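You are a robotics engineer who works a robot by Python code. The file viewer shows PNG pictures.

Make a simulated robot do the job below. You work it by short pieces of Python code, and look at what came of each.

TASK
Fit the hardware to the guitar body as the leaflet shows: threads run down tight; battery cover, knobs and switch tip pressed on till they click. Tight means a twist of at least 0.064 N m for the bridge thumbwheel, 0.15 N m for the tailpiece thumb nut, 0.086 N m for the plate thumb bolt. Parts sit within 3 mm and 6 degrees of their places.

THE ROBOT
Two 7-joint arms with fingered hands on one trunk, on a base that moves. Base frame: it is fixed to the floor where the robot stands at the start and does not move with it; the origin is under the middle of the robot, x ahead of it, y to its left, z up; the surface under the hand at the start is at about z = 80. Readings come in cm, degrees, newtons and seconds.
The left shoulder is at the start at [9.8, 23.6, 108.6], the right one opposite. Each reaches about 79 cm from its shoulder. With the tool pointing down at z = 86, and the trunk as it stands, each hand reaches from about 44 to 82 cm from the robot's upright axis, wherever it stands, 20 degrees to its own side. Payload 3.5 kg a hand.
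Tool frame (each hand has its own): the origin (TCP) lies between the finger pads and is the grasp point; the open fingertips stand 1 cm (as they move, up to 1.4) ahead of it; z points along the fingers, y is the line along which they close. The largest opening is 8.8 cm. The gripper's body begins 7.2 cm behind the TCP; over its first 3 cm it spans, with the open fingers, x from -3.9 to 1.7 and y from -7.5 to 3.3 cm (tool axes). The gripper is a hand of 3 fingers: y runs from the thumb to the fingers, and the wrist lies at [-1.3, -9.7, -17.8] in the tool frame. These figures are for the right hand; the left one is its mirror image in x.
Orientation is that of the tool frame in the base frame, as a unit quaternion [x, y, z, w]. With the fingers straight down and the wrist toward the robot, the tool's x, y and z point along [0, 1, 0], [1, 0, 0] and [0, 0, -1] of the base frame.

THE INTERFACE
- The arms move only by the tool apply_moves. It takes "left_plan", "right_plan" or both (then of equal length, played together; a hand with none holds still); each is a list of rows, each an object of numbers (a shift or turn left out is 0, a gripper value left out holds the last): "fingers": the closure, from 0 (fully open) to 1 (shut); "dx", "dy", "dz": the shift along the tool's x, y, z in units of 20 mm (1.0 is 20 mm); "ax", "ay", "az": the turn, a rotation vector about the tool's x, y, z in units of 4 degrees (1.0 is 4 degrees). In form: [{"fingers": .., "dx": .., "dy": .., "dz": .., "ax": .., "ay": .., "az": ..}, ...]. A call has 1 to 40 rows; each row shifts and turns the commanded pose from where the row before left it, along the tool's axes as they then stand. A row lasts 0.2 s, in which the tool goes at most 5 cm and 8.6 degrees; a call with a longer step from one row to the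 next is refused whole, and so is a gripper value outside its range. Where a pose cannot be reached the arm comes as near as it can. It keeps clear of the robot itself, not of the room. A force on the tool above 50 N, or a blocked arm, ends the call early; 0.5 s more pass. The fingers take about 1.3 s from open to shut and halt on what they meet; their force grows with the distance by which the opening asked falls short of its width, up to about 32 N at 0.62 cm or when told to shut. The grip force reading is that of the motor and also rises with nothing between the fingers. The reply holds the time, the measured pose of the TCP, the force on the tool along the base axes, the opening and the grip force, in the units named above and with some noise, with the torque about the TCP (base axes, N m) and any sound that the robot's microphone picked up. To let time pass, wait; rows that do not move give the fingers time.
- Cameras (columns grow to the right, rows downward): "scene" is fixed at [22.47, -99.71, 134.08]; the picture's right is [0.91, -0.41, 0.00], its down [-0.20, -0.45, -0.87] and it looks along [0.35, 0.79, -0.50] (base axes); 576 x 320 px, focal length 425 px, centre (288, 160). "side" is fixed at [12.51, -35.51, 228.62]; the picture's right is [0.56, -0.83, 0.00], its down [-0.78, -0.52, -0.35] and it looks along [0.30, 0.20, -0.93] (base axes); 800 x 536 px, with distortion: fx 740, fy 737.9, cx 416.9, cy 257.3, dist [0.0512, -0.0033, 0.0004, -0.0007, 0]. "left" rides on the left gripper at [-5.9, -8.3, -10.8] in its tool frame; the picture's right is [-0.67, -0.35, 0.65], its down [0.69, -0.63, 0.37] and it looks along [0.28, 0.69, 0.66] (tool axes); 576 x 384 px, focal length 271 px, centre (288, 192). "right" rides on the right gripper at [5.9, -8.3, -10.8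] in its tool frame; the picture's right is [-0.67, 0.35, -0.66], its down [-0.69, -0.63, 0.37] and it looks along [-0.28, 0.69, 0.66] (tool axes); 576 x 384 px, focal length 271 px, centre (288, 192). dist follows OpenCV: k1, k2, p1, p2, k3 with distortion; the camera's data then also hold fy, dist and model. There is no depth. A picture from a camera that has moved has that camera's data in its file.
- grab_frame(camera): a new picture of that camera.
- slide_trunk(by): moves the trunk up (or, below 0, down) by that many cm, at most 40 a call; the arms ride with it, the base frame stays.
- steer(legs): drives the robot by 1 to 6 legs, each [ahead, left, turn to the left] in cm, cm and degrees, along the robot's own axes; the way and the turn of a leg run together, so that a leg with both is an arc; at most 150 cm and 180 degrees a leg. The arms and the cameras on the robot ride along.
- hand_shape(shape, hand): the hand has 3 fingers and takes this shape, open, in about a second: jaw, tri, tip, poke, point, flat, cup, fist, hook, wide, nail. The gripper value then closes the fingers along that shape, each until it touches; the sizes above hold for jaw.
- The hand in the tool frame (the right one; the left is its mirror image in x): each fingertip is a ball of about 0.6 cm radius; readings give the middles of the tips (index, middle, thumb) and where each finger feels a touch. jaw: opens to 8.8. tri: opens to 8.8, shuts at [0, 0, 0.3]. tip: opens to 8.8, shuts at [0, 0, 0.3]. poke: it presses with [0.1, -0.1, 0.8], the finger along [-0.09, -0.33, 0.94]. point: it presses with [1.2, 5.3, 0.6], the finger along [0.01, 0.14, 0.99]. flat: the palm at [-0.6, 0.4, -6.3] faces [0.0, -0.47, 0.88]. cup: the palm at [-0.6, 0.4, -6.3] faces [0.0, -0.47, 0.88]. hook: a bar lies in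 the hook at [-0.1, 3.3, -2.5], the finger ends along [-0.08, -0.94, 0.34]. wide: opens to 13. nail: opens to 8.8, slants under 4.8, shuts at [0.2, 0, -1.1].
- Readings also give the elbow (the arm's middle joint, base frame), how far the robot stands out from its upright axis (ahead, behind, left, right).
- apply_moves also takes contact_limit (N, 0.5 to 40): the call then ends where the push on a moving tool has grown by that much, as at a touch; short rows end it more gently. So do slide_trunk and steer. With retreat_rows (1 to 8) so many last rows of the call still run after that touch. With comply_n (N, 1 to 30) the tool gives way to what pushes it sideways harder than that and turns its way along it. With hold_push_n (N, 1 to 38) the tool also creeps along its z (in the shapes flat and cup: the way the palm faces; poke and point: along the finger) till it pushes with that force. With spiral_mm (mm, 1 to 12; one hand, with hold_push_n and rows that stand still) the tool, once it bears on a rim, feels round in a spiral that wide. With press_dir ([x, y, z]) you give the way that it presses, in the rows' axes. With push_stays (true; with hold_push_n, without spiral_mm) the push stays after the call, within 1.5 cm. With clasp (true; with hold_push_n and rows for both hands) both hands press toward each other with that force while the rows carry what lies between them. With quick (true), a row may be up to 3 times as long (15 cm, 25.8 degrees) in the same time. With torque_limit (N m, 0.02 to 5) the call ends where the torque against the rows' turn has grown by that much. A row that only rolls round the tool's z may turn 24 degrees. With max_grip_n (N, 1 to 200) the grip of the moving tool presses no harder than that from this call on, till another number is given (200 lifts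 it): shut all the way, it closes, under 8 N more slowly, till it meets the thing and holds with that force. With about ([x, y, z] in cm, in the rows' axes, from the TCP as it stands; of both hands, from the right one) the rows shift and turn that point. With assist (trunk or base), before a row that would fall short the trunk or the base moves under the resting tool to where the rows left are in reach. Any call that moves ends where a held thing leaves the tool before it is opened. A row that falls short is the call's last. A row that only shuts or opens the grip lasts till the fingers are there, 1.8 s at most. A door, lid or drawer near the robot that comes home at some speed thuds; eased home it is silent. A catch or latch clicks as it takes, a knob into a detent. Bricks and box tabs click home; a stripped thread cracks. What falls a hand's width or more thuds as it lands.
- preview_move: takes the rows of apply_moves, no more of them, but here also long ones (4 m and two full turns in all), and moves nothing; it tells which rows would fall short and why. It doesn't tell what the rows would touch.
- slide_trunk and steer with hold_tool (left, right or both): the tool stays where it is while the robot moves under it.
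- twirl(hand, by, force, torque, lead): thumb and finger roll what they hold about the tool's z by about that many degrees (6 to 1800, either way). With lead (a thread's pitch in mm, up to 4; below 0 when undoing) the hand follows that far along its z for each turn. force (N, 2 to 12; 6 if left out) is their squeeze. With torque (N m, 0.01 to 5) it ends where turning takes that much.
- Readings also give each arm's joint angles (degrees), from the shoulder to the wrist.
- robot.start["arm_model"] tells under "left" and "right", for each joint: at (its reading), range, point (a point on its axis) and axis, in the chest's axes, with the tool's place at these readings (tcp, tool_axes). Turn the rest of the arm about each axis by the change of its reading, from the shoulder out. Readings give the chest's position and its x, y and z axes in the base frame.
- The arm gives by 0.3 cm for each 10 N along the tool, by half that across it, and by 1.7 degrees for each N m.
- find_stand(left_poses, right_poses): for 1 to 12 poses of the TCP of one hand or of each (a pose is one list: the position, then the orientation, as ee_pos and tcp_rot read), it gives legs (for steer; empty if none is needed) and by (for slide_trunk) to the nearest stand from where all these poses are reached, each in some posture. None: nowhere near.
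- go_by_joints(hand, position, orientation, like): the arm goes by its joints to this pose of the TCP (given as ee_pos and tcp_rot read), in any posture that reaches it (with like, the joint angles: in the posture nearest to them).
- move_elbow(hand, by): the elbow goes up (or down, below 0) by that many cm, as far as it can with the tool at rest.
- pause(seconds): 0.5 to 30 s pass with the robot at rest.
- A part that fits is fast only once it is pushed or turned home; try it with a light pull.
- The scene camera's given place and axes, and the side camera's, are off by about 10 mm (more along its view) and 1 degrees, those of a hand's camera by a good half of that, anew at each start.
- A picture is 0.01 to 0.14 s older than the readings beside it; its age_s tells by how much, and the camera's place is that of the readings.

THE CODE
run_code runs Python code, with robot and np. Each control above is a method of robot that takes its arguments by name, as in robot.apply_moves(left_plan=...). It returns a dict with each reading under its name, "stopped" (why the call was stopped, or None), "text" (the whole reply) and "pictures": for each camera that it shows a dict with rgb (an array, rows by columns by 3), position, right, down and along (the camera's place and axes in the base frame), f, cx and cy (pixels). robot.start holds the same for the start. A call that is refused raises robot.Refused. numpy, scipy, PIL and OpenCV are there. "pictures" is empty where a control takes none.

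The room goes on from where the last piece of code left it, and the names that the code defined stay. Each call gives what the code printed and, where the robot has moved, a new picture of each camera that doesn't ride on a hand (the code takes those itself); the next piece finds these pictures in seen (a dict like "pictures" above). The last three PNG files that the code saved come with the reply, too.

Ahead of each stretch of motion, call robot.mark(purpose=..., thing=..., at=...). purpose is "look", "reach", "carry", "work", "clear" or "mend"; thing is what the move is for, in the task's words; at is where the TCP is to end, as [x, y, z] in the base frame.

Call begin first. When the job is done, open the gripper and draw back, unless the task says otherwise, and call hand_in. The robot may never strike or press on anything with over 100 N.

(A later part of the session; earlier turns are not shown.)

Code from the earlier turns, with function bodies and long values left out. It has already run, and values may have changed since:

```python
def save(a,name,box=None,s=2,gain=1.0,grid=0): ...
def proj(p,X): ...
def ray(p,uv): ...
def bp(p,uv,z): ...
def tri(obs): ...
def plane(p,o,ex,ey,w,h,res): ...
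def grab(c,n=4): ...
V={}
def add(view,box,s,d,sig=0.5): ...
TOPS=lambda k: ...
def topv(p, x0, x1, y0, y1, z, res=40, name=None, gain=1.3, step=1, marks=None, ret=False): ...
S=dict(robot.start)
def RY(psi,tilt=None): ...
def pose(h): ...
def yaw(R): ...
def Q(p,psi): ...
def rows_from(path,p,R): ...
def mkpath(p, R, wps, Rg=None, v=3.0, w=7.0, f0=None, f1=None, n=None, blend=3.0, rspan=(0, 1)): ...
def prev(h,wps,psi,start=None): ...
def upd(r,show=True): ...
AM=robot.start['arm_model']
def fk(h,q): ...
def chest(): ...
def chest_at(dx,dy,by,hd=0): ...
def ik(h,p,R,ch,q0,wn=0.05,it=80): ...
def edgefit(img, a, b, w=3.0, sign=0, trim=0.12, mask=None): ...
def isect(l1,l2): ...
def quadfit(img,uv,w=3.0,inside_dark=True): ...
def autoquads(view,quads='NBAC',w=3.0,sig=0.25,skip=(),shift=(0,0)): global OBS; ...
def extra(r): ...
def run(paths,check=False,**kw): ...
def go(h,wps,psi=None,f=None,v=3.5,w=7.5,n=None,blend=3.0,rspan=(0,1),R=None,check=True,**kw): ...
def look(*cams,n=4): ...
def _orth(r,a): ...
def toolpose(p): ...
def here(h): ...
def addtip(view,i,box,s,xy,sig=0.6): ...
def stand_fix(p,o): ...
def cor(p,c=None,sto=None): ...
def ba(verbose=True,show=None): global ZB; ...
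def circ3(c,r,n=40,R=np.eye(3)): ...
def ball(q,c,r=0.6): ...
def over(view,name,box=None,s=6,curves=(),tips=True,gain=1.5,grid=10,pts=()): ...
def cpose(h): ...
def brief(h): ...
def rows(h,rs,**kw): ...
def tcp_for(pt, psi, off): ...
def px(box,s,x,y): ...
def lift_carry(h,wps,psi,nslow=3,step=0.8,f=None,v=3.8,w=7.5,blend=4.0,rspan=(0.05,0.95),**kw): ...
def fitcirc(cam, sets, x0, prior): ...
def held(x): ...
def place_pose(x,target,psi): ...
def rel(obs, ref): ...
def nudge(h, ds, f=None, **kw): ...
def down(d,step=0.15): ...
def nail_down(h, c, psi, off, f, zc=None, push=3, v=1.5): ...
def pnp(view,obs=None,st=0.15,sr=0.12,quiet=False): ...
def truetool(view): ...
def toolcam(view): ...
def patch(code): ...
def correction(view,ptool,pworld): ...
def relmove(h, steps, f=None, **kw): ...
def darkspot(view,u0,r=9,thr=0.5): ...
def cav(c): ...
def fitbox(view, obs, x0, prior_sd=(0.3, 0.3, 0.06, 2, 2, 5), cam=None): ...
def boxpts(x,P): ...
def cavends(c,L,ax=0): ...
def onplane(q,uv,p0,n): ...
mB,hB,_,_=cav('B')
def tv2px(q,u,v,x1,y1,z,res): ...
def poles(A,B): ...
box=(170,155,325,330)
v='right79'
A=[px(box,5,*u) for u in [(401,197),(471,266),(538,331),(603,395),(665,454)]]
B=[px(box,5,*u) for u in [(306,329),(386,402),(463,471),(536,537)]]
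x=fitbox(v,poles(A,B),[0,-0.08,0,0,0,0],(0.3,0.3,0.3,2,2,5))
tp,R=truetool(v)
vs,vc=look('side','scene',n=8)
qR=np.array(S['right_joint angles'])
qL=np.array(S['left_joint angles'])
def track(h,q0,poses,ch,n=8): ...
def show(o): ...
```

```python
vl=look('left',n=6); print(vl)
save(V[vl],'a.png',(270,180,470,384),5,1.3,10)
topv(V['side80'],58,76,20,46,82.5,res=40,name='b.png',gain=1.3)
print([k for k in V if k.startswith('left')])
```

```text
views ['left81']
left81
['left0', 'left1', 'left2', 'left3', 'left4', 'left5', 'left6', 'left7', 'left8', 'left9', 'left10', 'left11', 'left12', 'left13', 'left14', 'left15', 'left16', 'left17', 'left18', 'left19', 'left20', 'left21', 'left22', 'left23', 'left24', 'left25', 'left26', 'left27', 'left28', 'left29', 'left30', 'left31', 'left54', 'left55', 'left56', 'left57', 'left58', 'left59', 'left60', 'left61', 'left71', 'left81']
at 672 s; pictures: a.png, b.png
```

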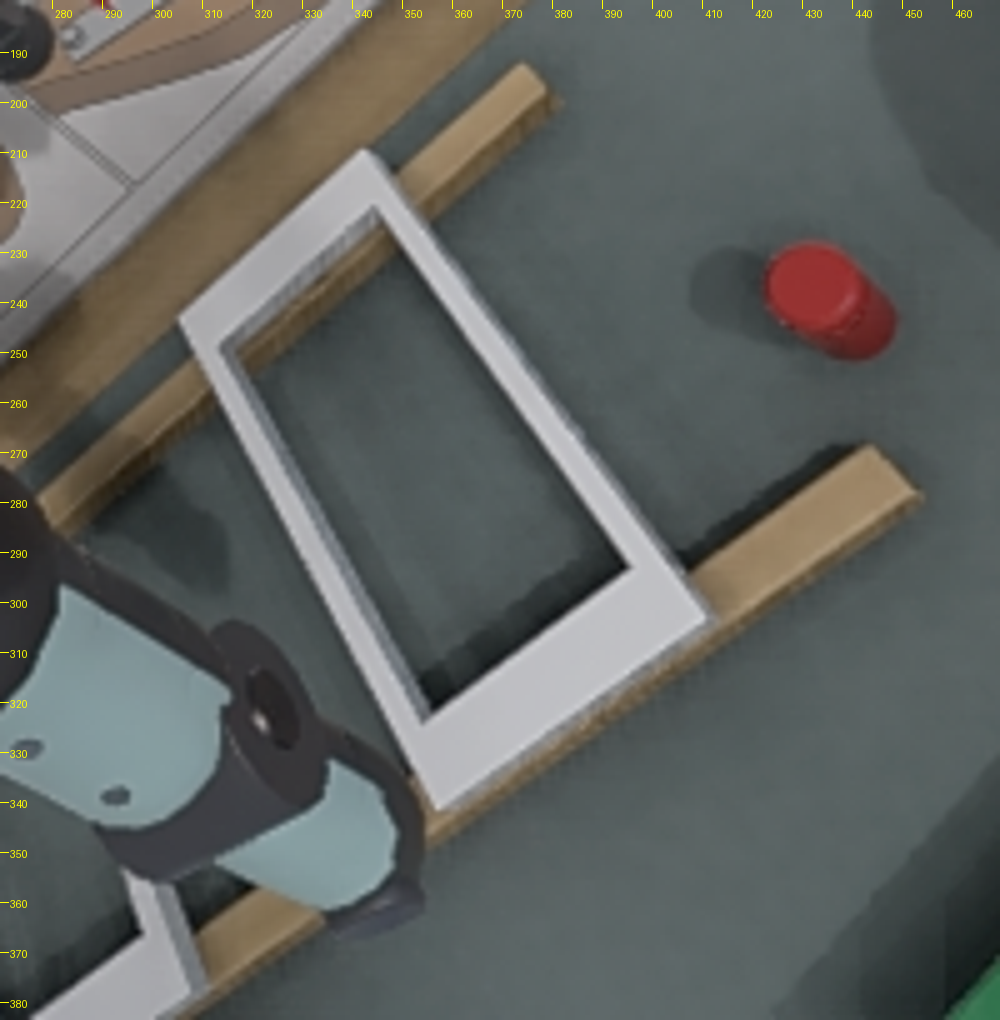

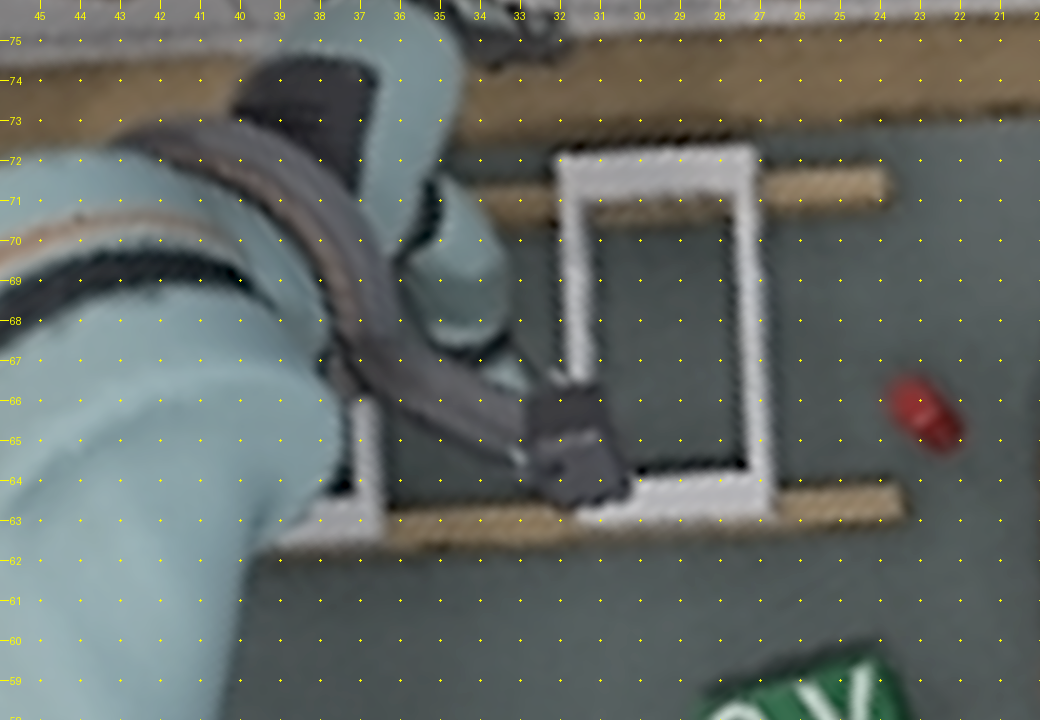

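```python
box=(270,180,470,384); v='left81'; q=cor(V[v]); qs=cor(V['side80'])
cs={'fr':((366,148),(753,146)),'fl':((178,318),(556,152)),'nr':((707,615),(772,513))}
for k,(a,b) in cs.items():
    print(k,*tri([(q,px(box,5,*a)),(qs,tv2px(qs,*b,76,46,82.5,40))]))
pts={'fr':(366,148),'fl':(178,318),'nl':(439,806),'nr':(707,615),'ifr':(375,205),'ifl':(218,348),'inl':(424,724),'inr':(630,567)}
for z in (82.4,82.55,82.7):
    X={k:bp(q,px(box,5,*u),z) for k,u in pts.items()}
    d=lambda a,b:round(float(np.linalg.norm(X[a]-X[b])),2)
    print(z,'outer',d('fr','nr'),d('fl','nl'),d('fr','fl'),d('nr','nl'),'inner',d('ifr','inr'),d('ifl','inl'),d('ifr','ifl'),d('inr','inl'),np.mean([X[k] for k in('fr','fl','nl','nr')],0),np.mean([X[k] for k in('ifr','ifl','inl','inr')],0))
print({k:x.round(2).tolist() for k,x in X.items()})
# heights: vertical edges
def height(q,top,bot,ztop):
    X=bp(q,top,ztop); zs=np.linspace(ztop-2.5,ztop,251); e=[np.linalg.norm(proj(q,[X[0],X[1],z])[0]-bot) for z in zs]; i=int(np.argmin(e)); return round(ztop-zs[i],2),round(e[i],2)
print('ring h',height(q,px(box,5,707,615),px(box,5,720,622),82.55),height(q,px(box,5,218,348),px(box,5,238,359),82.55))
print('rail h',height(q,px(box,5,546,90),px(box,5,566,104),82.05), [bp(q,px(box,5,*u),82.05).round(2) for u in [(523,62),(546,90),(869,445),(914,491)]])
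```

```text
fr [72.49 27.33 82.23] [array([0.5, 0. ]), array([-0.1, -0.2])]
fl [72.36 32.31 82.1 ] [array([ 0.2, -0.2]), array([-0.1, -0.1])]
nr [63.34 26.93 81.98] [array([-0. , -0.3]), array([-0.1,  0. ])]
82.4 outer 9.19 9.22 4.88 4.78 inner 7.14 7.15 3.97 3.9 [67.69 29.49 82.4 ] [67.66 29.52 82.4 ]
82.55 outer 9.12 9.15 4.84 4.75 inner 7.09 7.1 3.94 3.87 [67.62 29.44 82.55] [67.6  29.46 82.55]
82.7 outer 9.05 9.08 4.8 4.71 inner 7.03 7.04 3.91 3.84 [67.55 29.38 82.7 ] [67.53 29.41 82.7 ]
{'fr': [72.2, 27.24, 82.7], 'fl': [71.96, 32.04, 82.7], 'nl': [62.9, 31.47, 82.7], 'nr': [63.16, 26.77, 82.7], 'ifr': [71.17, 27.65, 82.7], 'ifl': [70.92, 31.55, 82.7], 'inl': [63.89, 31.13, 82.7], 'inr': [64.14, 27.29, 82.7]}
ring h (np.float64(0.54), np.float64(0.67)) (np.float64(0.67), np.float64(0.62))
rail h (np.float64(0.76), np.float64(0.4)) [array([71.94, 24.26, 82.05]), array([71.22, 24.25, 82.05]), array([63.99, 23.86, 82.05]), array([63.26, 23.79, 82.05])]
at 672 s; pictures: none, as the robot has not moved
```

```python
robot.mark(purpose='reach',thing='pickup ring',at=[67.6,29.3,82.7])
r=upd(robot.hand_shape(shape='wide',hand='left')); brief('left'); extra(r)
t=tcp_for([67.6,29.43,0],3.2,[0.12,0,0])
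pl,Rl=here('left'); pr,Rr=here('right')
pathR=[(pr+[0,0,0.8],Rr,None),(pr+[0,0,2.2],Rr,None)]
pathR+=mkpath(pr+[0,0,2.2],Rr,[(pr[0],pr[1],93),(55,-52,93)],RY(-55),v=4.0,w=8.0,f1=0.35,blend=4,rspan=(0.08,1))
n=len(pathR); print(n)
pathL=mkpath(pl,Rl,[(t[0],t[1],88),(t[0],t[1],84.2)],RY(3.2),n=n,f1=0.18,blend=2)
r=run({'left':pathL,'right':pathR},True)
vl=look('left',n=5); over(vl,'a.png',(200,130,470,384),4,gain=1.3)
```

```text
left t=672.4 pos [66.33 28.53 91.35] (read [66.37, 28.42, 91.38] ) yaw 3.5 tilt [-0.2  0.1] F [0.6, 0.2, -0.3] T [-0.02, -0.02, 0.01] w 12.93 grip 0.1 tips [[-0.52, 6.97, -1.27], [1.04, 7.02, -0.94], [-0.11, -7.03, -1.25]] q [67, 83, -23, 91, 100, -93, 54] el [31.0, 37.0, 100.0]
  >> right_touch: [-, [-0.82, 3.15, 1.01], -]
28
left t=679.1 pos [67.71 29.09 84.24] (read [67.78, 29.03, 84.3] ) yaw 3.5 tilt [-0.1  0.1] F [0.5, -0.2, -0.8] T [0.02, -0.02, -0.01] w 10.65 grip 0.2 tips [[-0.49, 5.85, -0.3], [0.95, 5.89, -0.28], [-0.05, -5.96, -0.4]] q [59, 78, -24, 89, 91, -82, 49] el [30.0, 37.0, 96.0]
right t=679.1 pos [ 55.13 -52.02  93.  ] (read [55.3, -51.93, 92.96] ) yaw -54.7 tilt [-0.1 -0.1] F [0.1, -0.8, 0.1] T [0.04, 0.01, 0.0] w 5.55 grip 0.0 tips [[0.49, 3.38, 0.3], [-0.84, 3.39, 0.43], [0.0, -3.54, 0.21]] q [140, 99, -110, 120, 110, -112, 136] el [26.0, -63.0, 112.0]
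  >> left joints allow a turn about the tool's z of: [80.0, -90.0]
  >> right joints allow a turn about the tool's z of: [30.0, -120.0]
views ['left82']
at 679 s; pictures: scene, side, a.png
```

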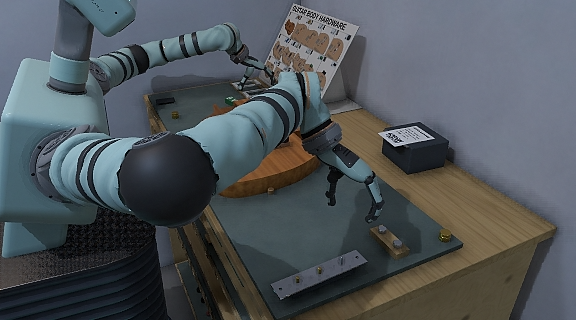

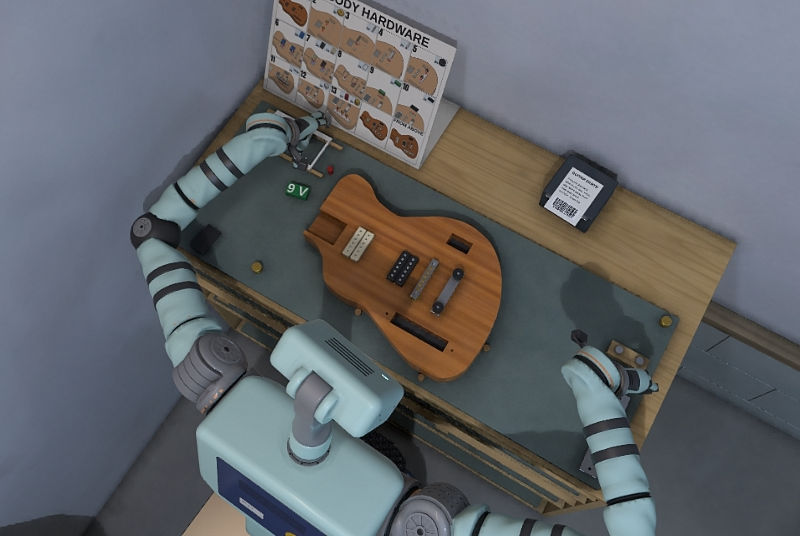

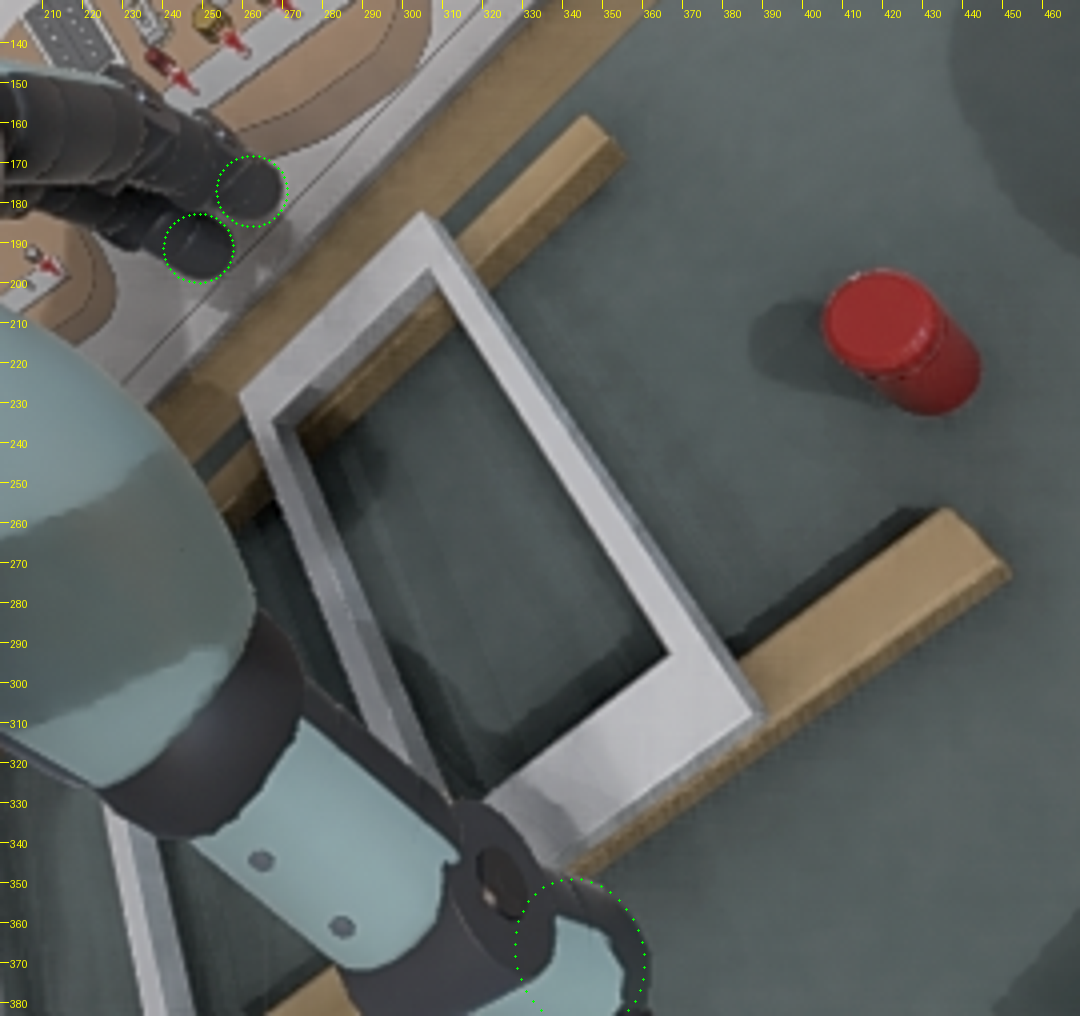

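```python
box=(200,130,470,384); v='left82'
# ring frame in tool axes: x across (tool x = left), y along
def ringobs(d,box,s,Lo=4.55,Wo=2.4,Li=3.55,Wi=1.95):
    M={'fr':(-Wo,Lo,0),'fl':(Wo,Lo,0),'nl':(Wo,-Lo,0),'nr':(-Wo,-Lo,0),'ifr':(-Wi,Li,0),'ifl':(Wi,Li,0),'inl':(Wi,-Li,0),'inr':(-Wi,-Li,0)}
    return [(M[k],px(box,s,*u)) for k,u in d.items()]
x=fitbox(v,ringobs({'fr':(422,210),'fl':(239,396),'nr':(751,711),'ifr':(430,267),'ifl':(273,424),'inr':(669,654)},box,4),[0.1,0,1.65,0,0,0],(0.5,0.5,0.3,1,1,5))
tp,R=toolpose(V[v]); print(tp+R@x[:3])
q1=cor(V['left81']); q2=cor(V[v])
for k,u in {'fr':(422,210),'fl':(239,396),'nr':(751,711),'ifr':(430,267),'ifl':(273,424),'inr':(669,654)}.items():
    print(k,*tri([(q1,px((270,180),5,*pts[k])),(q2,px(box,4,*u))]))
print('tip top',*tri([(q1,px((270,180),5,810,284)),(q2,px(box,4,881,321))]))
```

```text
fit [ 0.17 -0.09  1.54  0.42 -0.34  0.25] sd [0.04 0.05 0.1  0.67 0.52 0.2 ] res [ 0.2  0.3  0.2  0.2  0.   0.  -0.5  0.1 -0.1 -0.6  0.1  0. ]
[67.61 29.26 82.71]
fr [72.08 27.11 82.9 ] [array([ 0.5, -0.7]), array([-0.7,  0.9])]
fl [72.14 32.09 82.5 ] [array([ 0.2, -0.7]), array([-0.3,  0.9])]
nr [63.54 27.09 81.28] [array([-0.3, -0.8]), array([0.3, 1.2])]
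ifr [71.23 27.58 82.66] [array([ 0.6, -0.9]), array([-0.8,  1.2])]
ifl [71.12 31.61 82.46] [array([ 0.2, -0.8]), array([-0.3,  1. ])]
inr [64.51 27.55 81.61] [array([-0.1, -0.9]), array([0.1, 1.3])]
tip top [65.52 22.93 83.62] [array([ 1.3, -0.4]), array([-2. ,  0.7])]
at 679 s; pictures: none, as the robot has not moved
```

```python
r=relmove('left',[((-0.05,0.04,-0.45),-0.2),((0,0,-0.45),0),((0,0,-0.4),0),((0,0,-0.25),0),((0,0,-0.15),0)],f=0.22,contact_limit=2.5)
r=rows('left',[dict(fingers=1.0),{},{}],max_grip_n=6)
vl=look('left',n=5); over(vl,'a.png',(200,130,470,384),4,gain=1.3)
```

```text
left t=680.6 pos [67.61 29.22 82.55] (read [67.53, 29.18, 82.5] ) yaw 3.0 tilt [-0.2  0.1] F [0.2, -0.4, 0.5] T [-0.01, 0.0, -0.02] w 9.95 grip 0.1 tips [[-0.53, 5.69, -0.1], [0.94, 5.74, 0.03], [0.05, -5.63, -0.29]] q [57, 78, -24, 89, 89, -80, 48] el [30.0, 37.0, 96.0]
  >> left joints allow a turn about the tool's z of: [90.0, -90.0]
left t=682.0 pos [67.4  29.26 82.69] (read [67.59, 29.16, 82.63] ) yaw 3.0 tilt [-0.2  0.1] F [-0.3, 0.2, 2.2] T [-0.01, 0.02, 0.02] w 8.01 grip 5.7 tips [[-0.47, 4.79, 0.32], [0.85, 4.84, 0.28], [0.02, -5.3, 0.02]] q [57, 78, -24, 89, 89, -80, 48] el [30.0, 37.0, 96.0]
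  >> left_mean force: [-0.01, 0.05, 1.04]
  >> left_touch: [[-0.42, 4.24, 0.01], [0.9, 4.34, 0.32], [-0.07, -4.86, 0.01]]
  >> right_mean force: [0.19, -0.18, -0.22]
  >> left joints allow a turn about the tool's z of: [90.0, -90.0]
views ['left83']
at 682 s; pictures: scene, side, a.png
```

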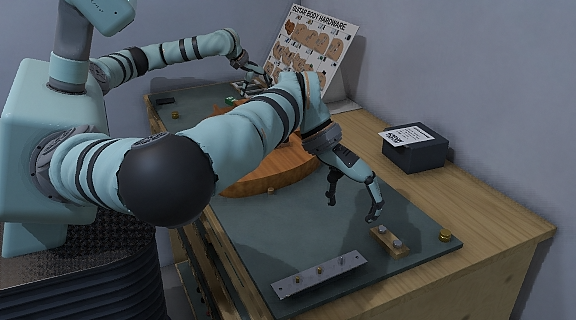

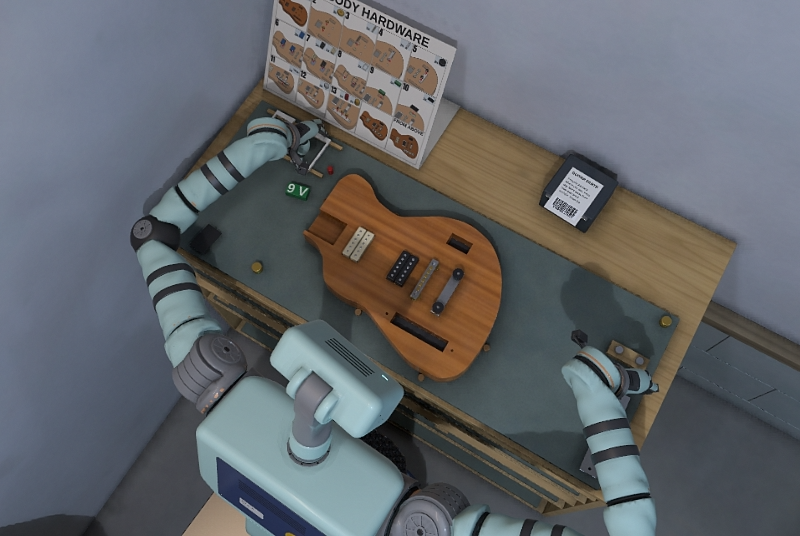

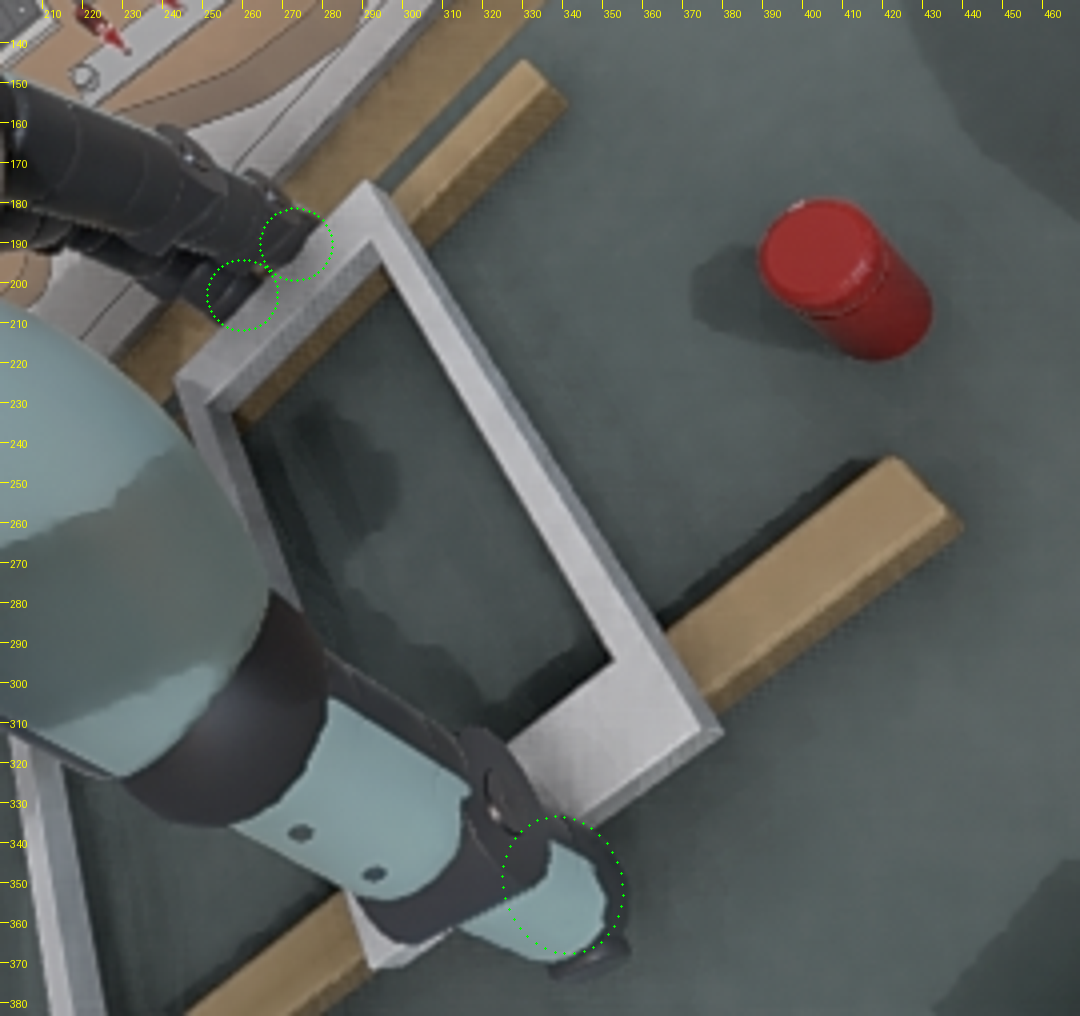

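```python
v='left83'
x=fitbox(v,ringobs({'fr':(367,178),'fl':(174,378),'nr':(702,728),'nl':(372,968),'ifr':(371,239),'ifl':(208,404),'inr':(613,660)},box,4),[0.1,-0.3,0,0,0,0],(0.5,0.5,0.3,3,3,5))
tc=toolcam(v)
P=boxpts(x,[(-2.4,-4.55,h) for h in (0.5,0.6,0.7)]); print(proj(tc,P),px(box,4,724,734))
```

```text
fit [ 0.17 -0.35 -0.07 -0.34 -0.68  0.78] sd [0.02 0.02 0.04 0.31 0.43 0.15] res [-0.1  0.   0.3  0.  -0.1 -0.3 -0.2 -0.1 -0.1 -0.2 -0.2  0.1  0.4  0.4]
[[380.31 312.02]
 [381.36 312.17]
 [382.4  312.32]] [380.5 313. ]
at 682 s; pictures: none, as the robot has not moved
```

```python
xr=x.copy()
psi=3.1+x[5]
t=tcp_for([mB[0],mB[1],0],psi,[x[0],x[1],0])
robot.mark(purpose='carry',thing='pickup ring',at=[t[0],t[1],86.45])
r=lift_carry('left',[90.0,(t[0],t[1],90.0),(t[0],t[1],87.4)],psi,nslow=2,v=3.5,blend=3)
vl=look('left',n=5); over(vl,'a.png',(200,130,470,384),4,gain=1.5); save(V[vl],'b.png',None,2,1.4)
g=autoquads(vl,'AC',4); print(g)
```

```text
left t=686.8 pos [54.88 -4.21 87.2 ] (read [54.78, -4.27, 87.18] ) yaw 4.1 tilt [0.3 0.1] F [1.1, -0.5, -0.4] T [0.02, 0.01, -0.01] w 8.66 grip 6.2 tips [[-0.4, 4.74, 0.27], [0.85, 4.73, 0.38], [-0.01, -5.49, -0.08]] q [98, 55, -59, 126, 104, -126, 135] el [43.0, 25.0, 101.0]
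  >> left_touch: [[-0.49, 4.29, 0.17], [0.9, 4.29, 0.35], [0.06, -4.88, 0.12]]
  >> left joints allow a turn about the tool's z of: [140.0, -80.0]
views ['left84']
{'Afl': array([293.99, 110.94]), 'Afr': array([337.16,  62.58]), 'Anr': array([355.42,  74.11]), 'Anl': array([308.86, 124.11])}
at 687 s; pictures: scene, side, a.png, b.png
```

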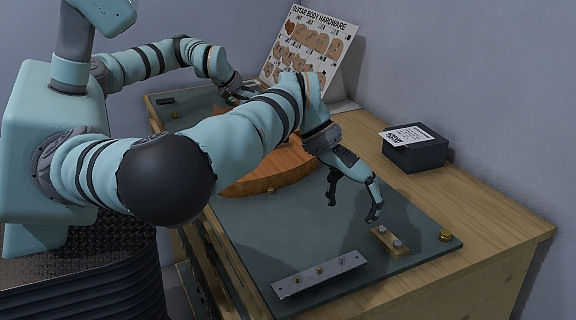

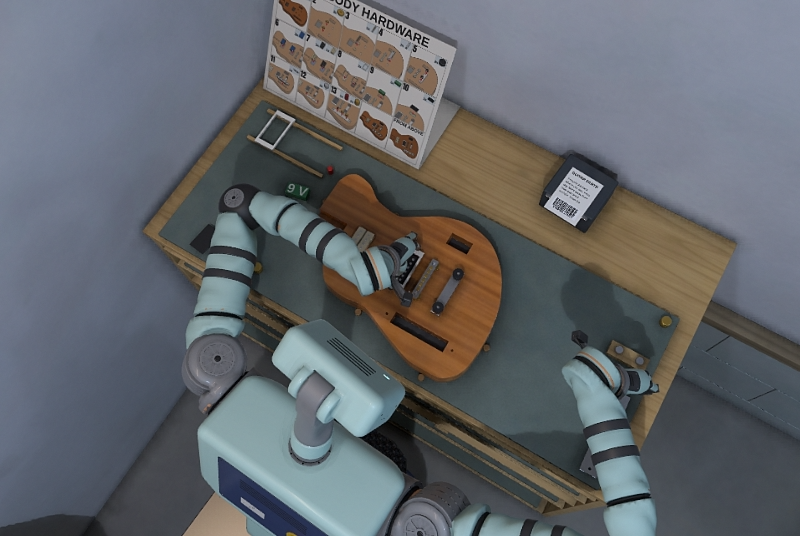

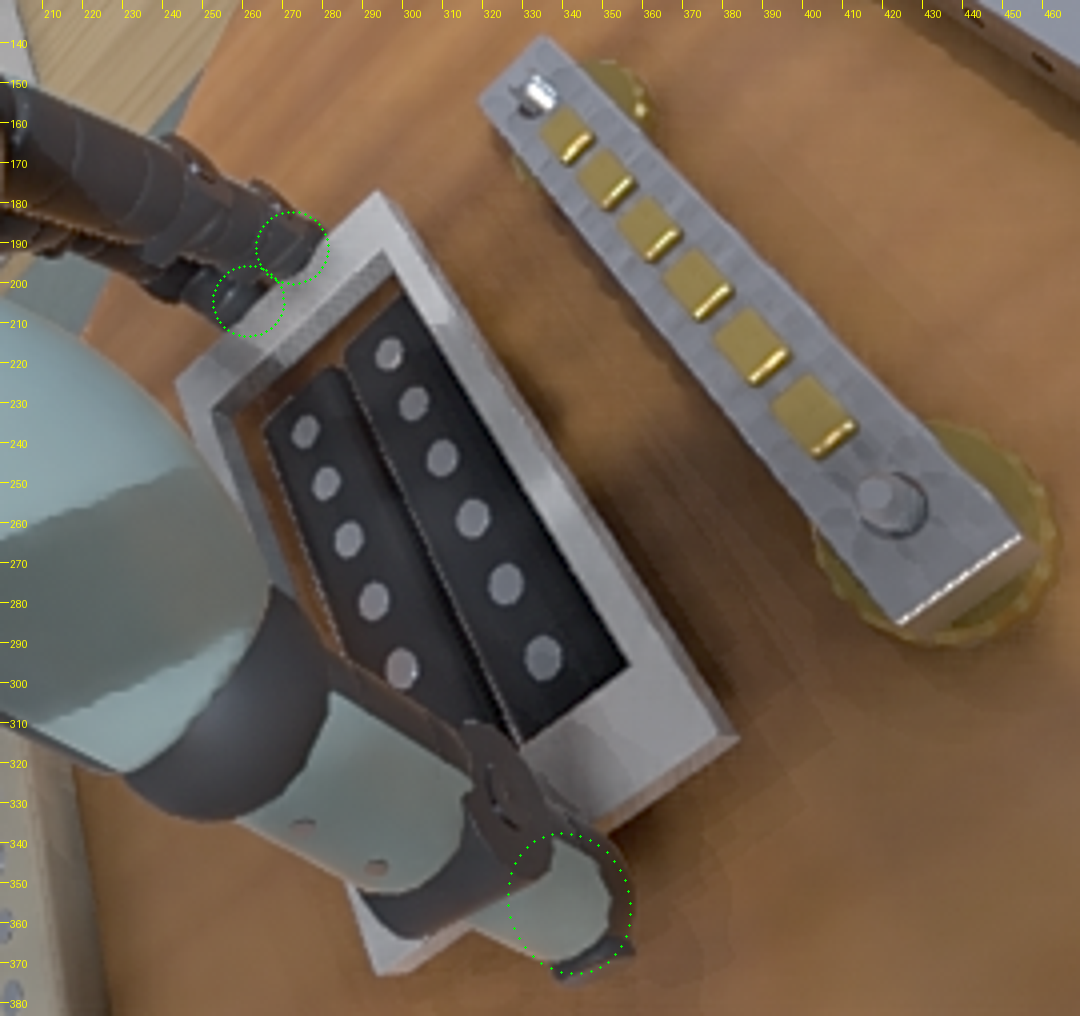

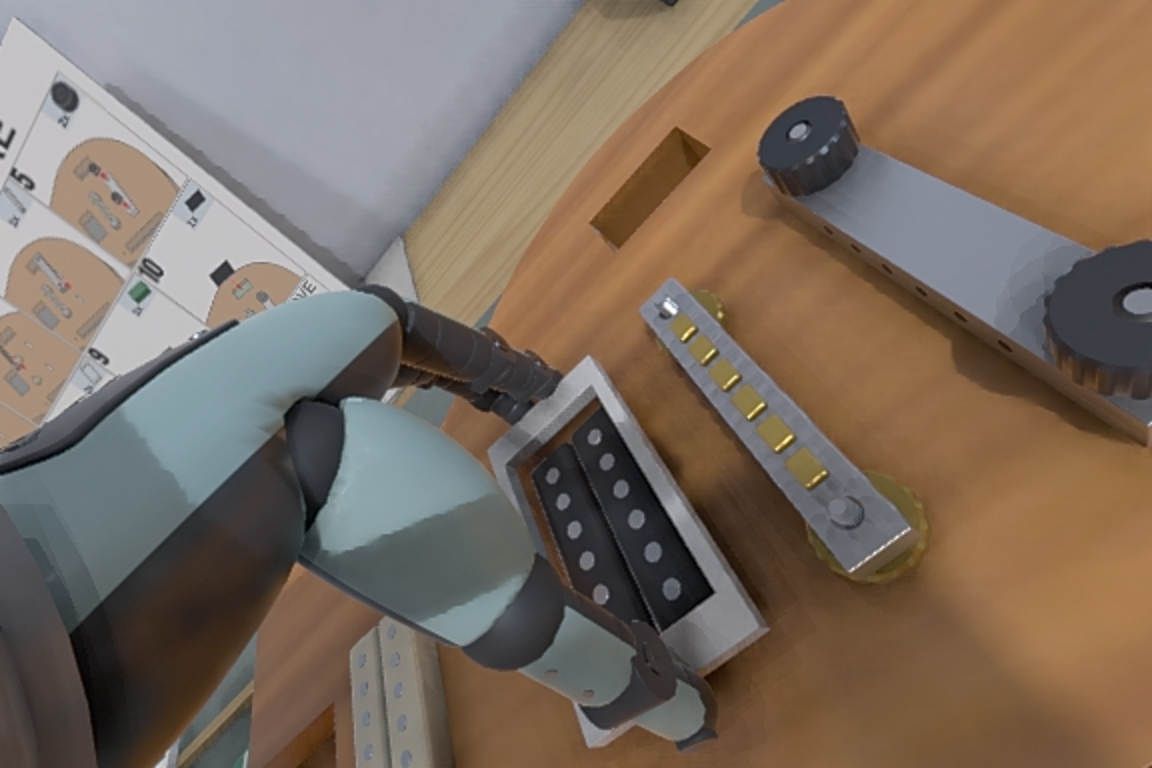

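```python
v='left84'
xr=fitbox(v,ringobs({'fr':(378,189),'fl':(174,383),'nr':(721,735),'nl':(377,975),'ifr':(386,249),'ifl':(211,412),'inr':(630,664)},box,4),[0.1,-0.3,0,0,0,0],(0.5,0.5,0.3,3,3,5))
def polesL(Rr,Ll,box,s): return [((-0.955,2.55-1.02*i,0),px(box,s,*u)) for i,u in enumerate(Rr)]+[((0.955,2.55-1.02*i,0),px(box,s,*u)) for i,u in enumerate(Ll)]
xp=fitbox(v,polesL([(389,354),(413,403),(442,458),(472,518),(506,584),(543,658)],[(306,431),(326,483),(348,539),(374,601),(402,668)],box,4),[0.1,-0.3,0.75,0,0,0],(0.5,0.5,0.15,0.5,0.5,5))
pnp(v); tp,R=truetool(v); print('pickup',tp+R@xp[:3],'ring',tp+R@xr[:3],'yaw',yaw(R))
print('shift',R@(xp[:3]-xr[:3]),'turn',-(xp[5]-xr[5]))
print([(tp+R@p).round(2) for p in boxpts(xr,[(2.4,4.55,0.52),(-2.4,4.55,0.52),(2.4,-4.55,0.52),(-2.4,-4.55,0.52)])])
```

```text
fit [ 0.16 -0.43  0.07 -0.13  2.8   0.31] sd [0.02 0.02 0.04 0.32 0.45 0.15] res [ 0.3  0.2  0.6  0.1 -0.2 -0.7 -0.1  0.1 -0.8 -0.1 -0.2 -0.5  0.4  0.9]
fit [ 0.24 -0.46  0.8  -0.1  -0.18  1.71] sd [0.03 0.04 0.06 0.41 0.43 0.29] res [ 0.  -0.1  0.3  0.1  0.  -0.   0.1 -0.   0.   0.   0.  -0.2 -0.2  0.1 -0.   0.   0.2  0.1 -0.1 -0.  -0.3  0.1]
left84 pnp shift [-0.14  0.07  0.06] rot [0.01 0.02 0.04] res {'Afl': [0.6, -0.5], 'Afr': [0.4, -0.0], 'Anr': [-0.1, -0.2], 'Anl': [-1.6, 1.5]}
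pickup [54.27 -3.93 86.46] ring [54.3  -4.01 87.18] yaw 4.106695943711712
shift [-0.03  0.09 -0.73] turn -1.3999287525356063
[array([58.68, -1.3 , 86.81]), array([59.  , -6.08, 86.57]), array([49.6 , -1.9 , 86.75]), array([49.92, -6.68, 86.51])]
at 687 s; pictures: none, as the robot has not moved
```

```python
r=relmove('left',[((-0.02,0.08,0.0),-1.3)]+[((0,0,-0.13),0)]*6,contact_limit=2.5)
vl=look('left',n=5); over(vl,'a.png',(200,130,470,384),4,gain=1.5,tips=False)
```

```text
left t=688.8 pos [54.99 -4.01 86.79] (read [54.97, -4.1, 86.89] ) yaw 2.7 tilt [-0.   0.2] F [4.1, 0.5, 2.4] T [-0.05, 0.11, 0.06] w 8.03 grip 6.0 tips [[-0.58, 4.33, 0.46], [0.95, 4.29, 0.43], [0.05, -4.63, 0.32]] q [97, 56, -58, 126, 102, -125, 132] el [43.0, 25.0, 100.0]
  >> left_touch: [[-0.54, 3.73, 0.39], [0.95, 3.82, 0.41], [0.0, -4.3, 0.59]]
  >> left joints allow a turn about the tool's z of: [140.0, -80.0]
  >> stopped in row 7 (left hand): the force on the tool changed by as much as was asked; the commanded pose now lies on the row's line, as far along as the tool got
views ['left85']
at 689 s; pictures: scene, side, a.png
```

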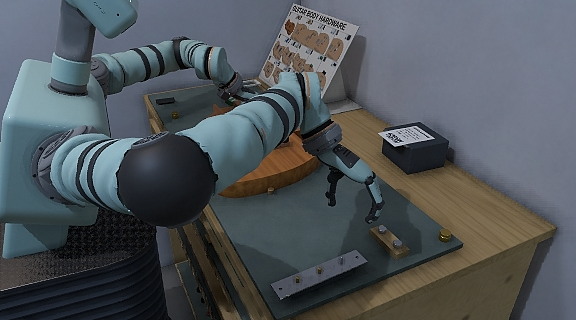

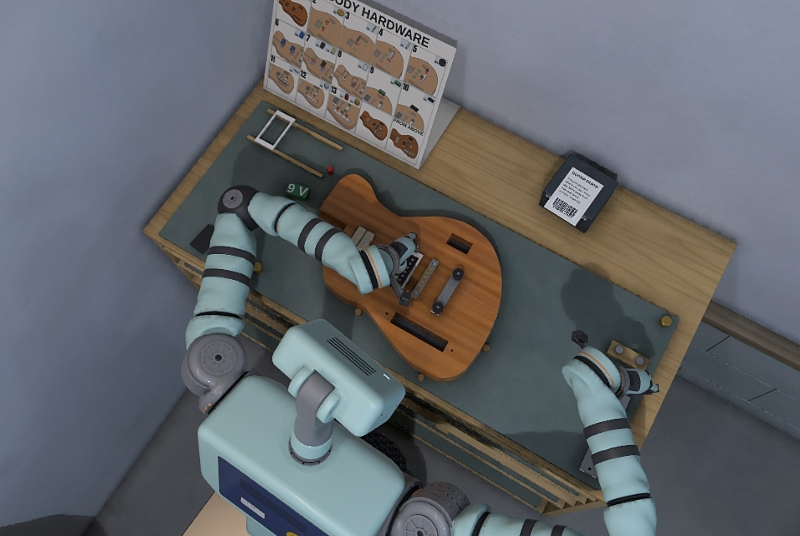

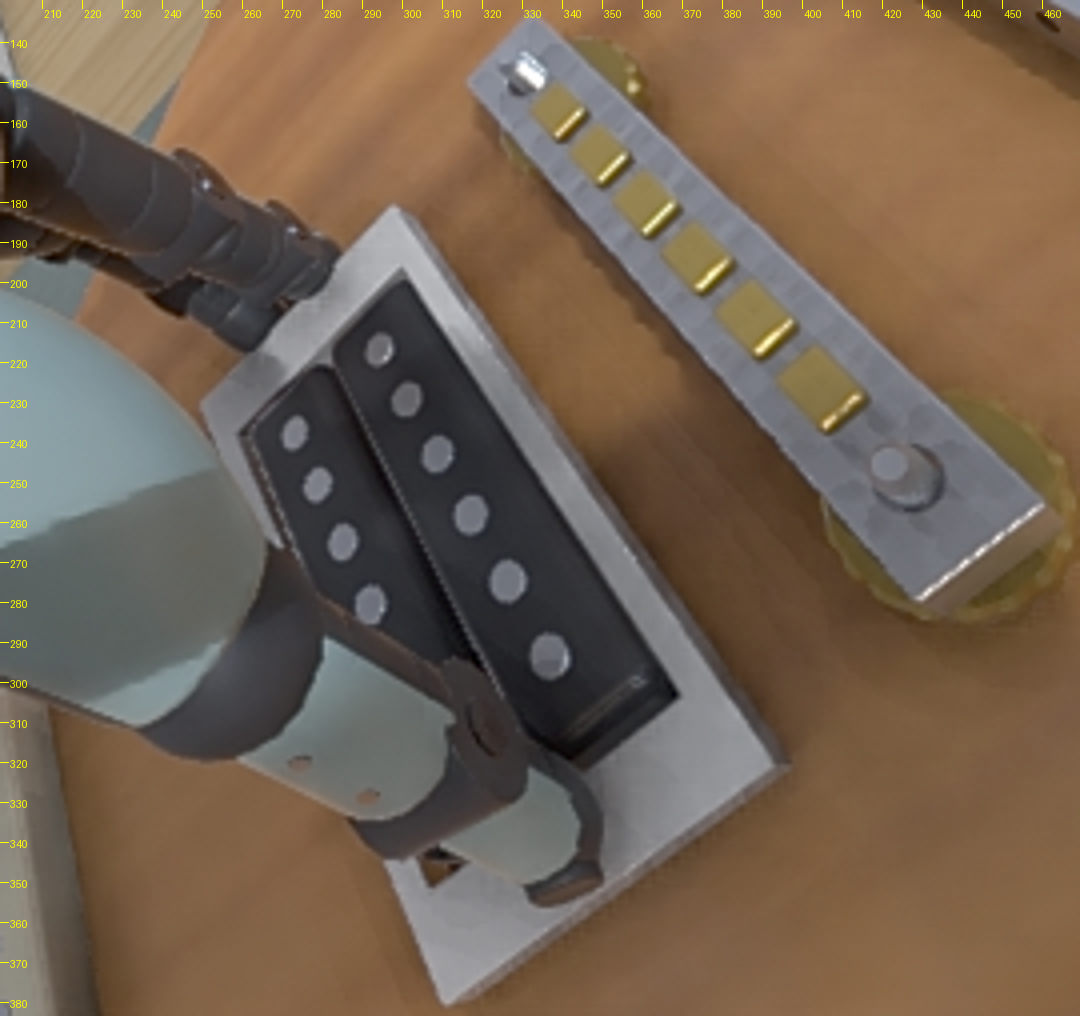

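```python
v='left85'
xr=fitbox(v,ringobs({'fr':(395,204),'fl':(200,404),'nr':(777,763),'nl':(447,1006),'ifr':(402,267),'ifl':(238,434),'inr':(680,693),'inl':(432,890)},box,4),[0.1,-0.8,0.3,0,0,0],(0.5,0.5,0.5,8,8,5))
xp=fitbox(v,polesL([(379,350),(407,399),(438,454),(471,514),(508,581),(550,656)],[(294,433),(318,484),(343,542),(371,604)],box,4),[0.1,-0.5,0.35,0,0,0],(0.5,0.5,0.15,0.5,0.5,5))
g=autoquads(v,'A',4); pnp(v); tp,R=truetool(v); print('pickup',tp+R@xp[:3],'ring',tp+R@xr[:3],'yaw',yaw(R))
print([(tp+R@p).round(2) for p in boxpts(xr,[(2.4,4.55,0.52),(-2.4,4.55,0.52),(2.4,-4.55,0.52),(-2.4,-4.55,0.52)])])
```

```text
fit [ 0.05 -0.84  0.5  -2.71 -0.61 -0.37] sd [0.02 0.02 0.04 0.32 0.45 0.15] res [-0.2 -0.1  0.3  0.6 -0.2 -0.5 -0.6 -0.4 -0.1 -0.4 -0.1 -0.1  0.7  0.7  0.2  0.2]
fit [ 0.04 -0.72  0.33 -0.25 -0.03 -0.32] sd [0.03 0.04 0.07 0.42 0.44 0.29] res [ 0.2 -0.2  0.1  0.  -0.1 -0.1  0.   0.   0.1 -0.  -0.1 -0.2  0.2  0.  -0.1  0.3 -0.1 -0.  -0.2  0.1]
left85 pnp shift [ 0.04  0.07 -0.05] rot [-0.03 -0.   -0.01] res {'Afl': [-0.0, 0.2], 'Afr': [0.1, 0.1], 'Anr': [-0.2, -0.1], 'Anl': [0.1, -0.2]}
pickup [54.31 -3.93 86.41] ring [54.19 -3.93 86.24] yaw 2.7479090293619017
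[array([58.62, -1.29, 85.91]), array([58.88, -6.08, 85.94]), array([49.54, -1.79, 85.49]), array([49.8 , -6.58, 85.52])]
at 689 s; pictures: none, as the robot has not moved
```

```python
robot.mark(purpose='clear',thing='pickup ring',at=[55,-4,88])
r=rows('left',[dict(fingers=0.17),{}])
vl=look('left',n=5); over(vl,'a.png',(200,130,470,384),4,gain=1.5,tips=False)
topv(V['side85'] if 'side85' in V else V[look('side',n=6)],58,76,30,46,82.6,res=55,name='b.png',gain=1.3)
```

```text
left t=695.0 pos [54.91 -4.1  86.8 ] (read [55.0, -4.06, 86.92] ) yaw 2.7 tilt [0.1 0.2] F [-0.3, 0.3, -0.7] T [0.01, -0.01, -0.03] w 10.34 grip 0.0 tips [[-0.5, 5.77, -0.18], [0.9, 5.94, -0.15], [0.04, -6.03, -0.47]] q [97, 56, -58, 126, 102, -125, 132] el [43.0, 25.0, 100.0]
  >> left_mean force: [0.21, 0.05, 0.07]
  >> right_mean force: [0.02, 0.0, 0.08]
  >> left joints allow a turn about the tool's z of: [140.0, -80.0]
views ['left86']
views ['side87']
at 695 s; pictures: scene, side, a.png, b.png
```

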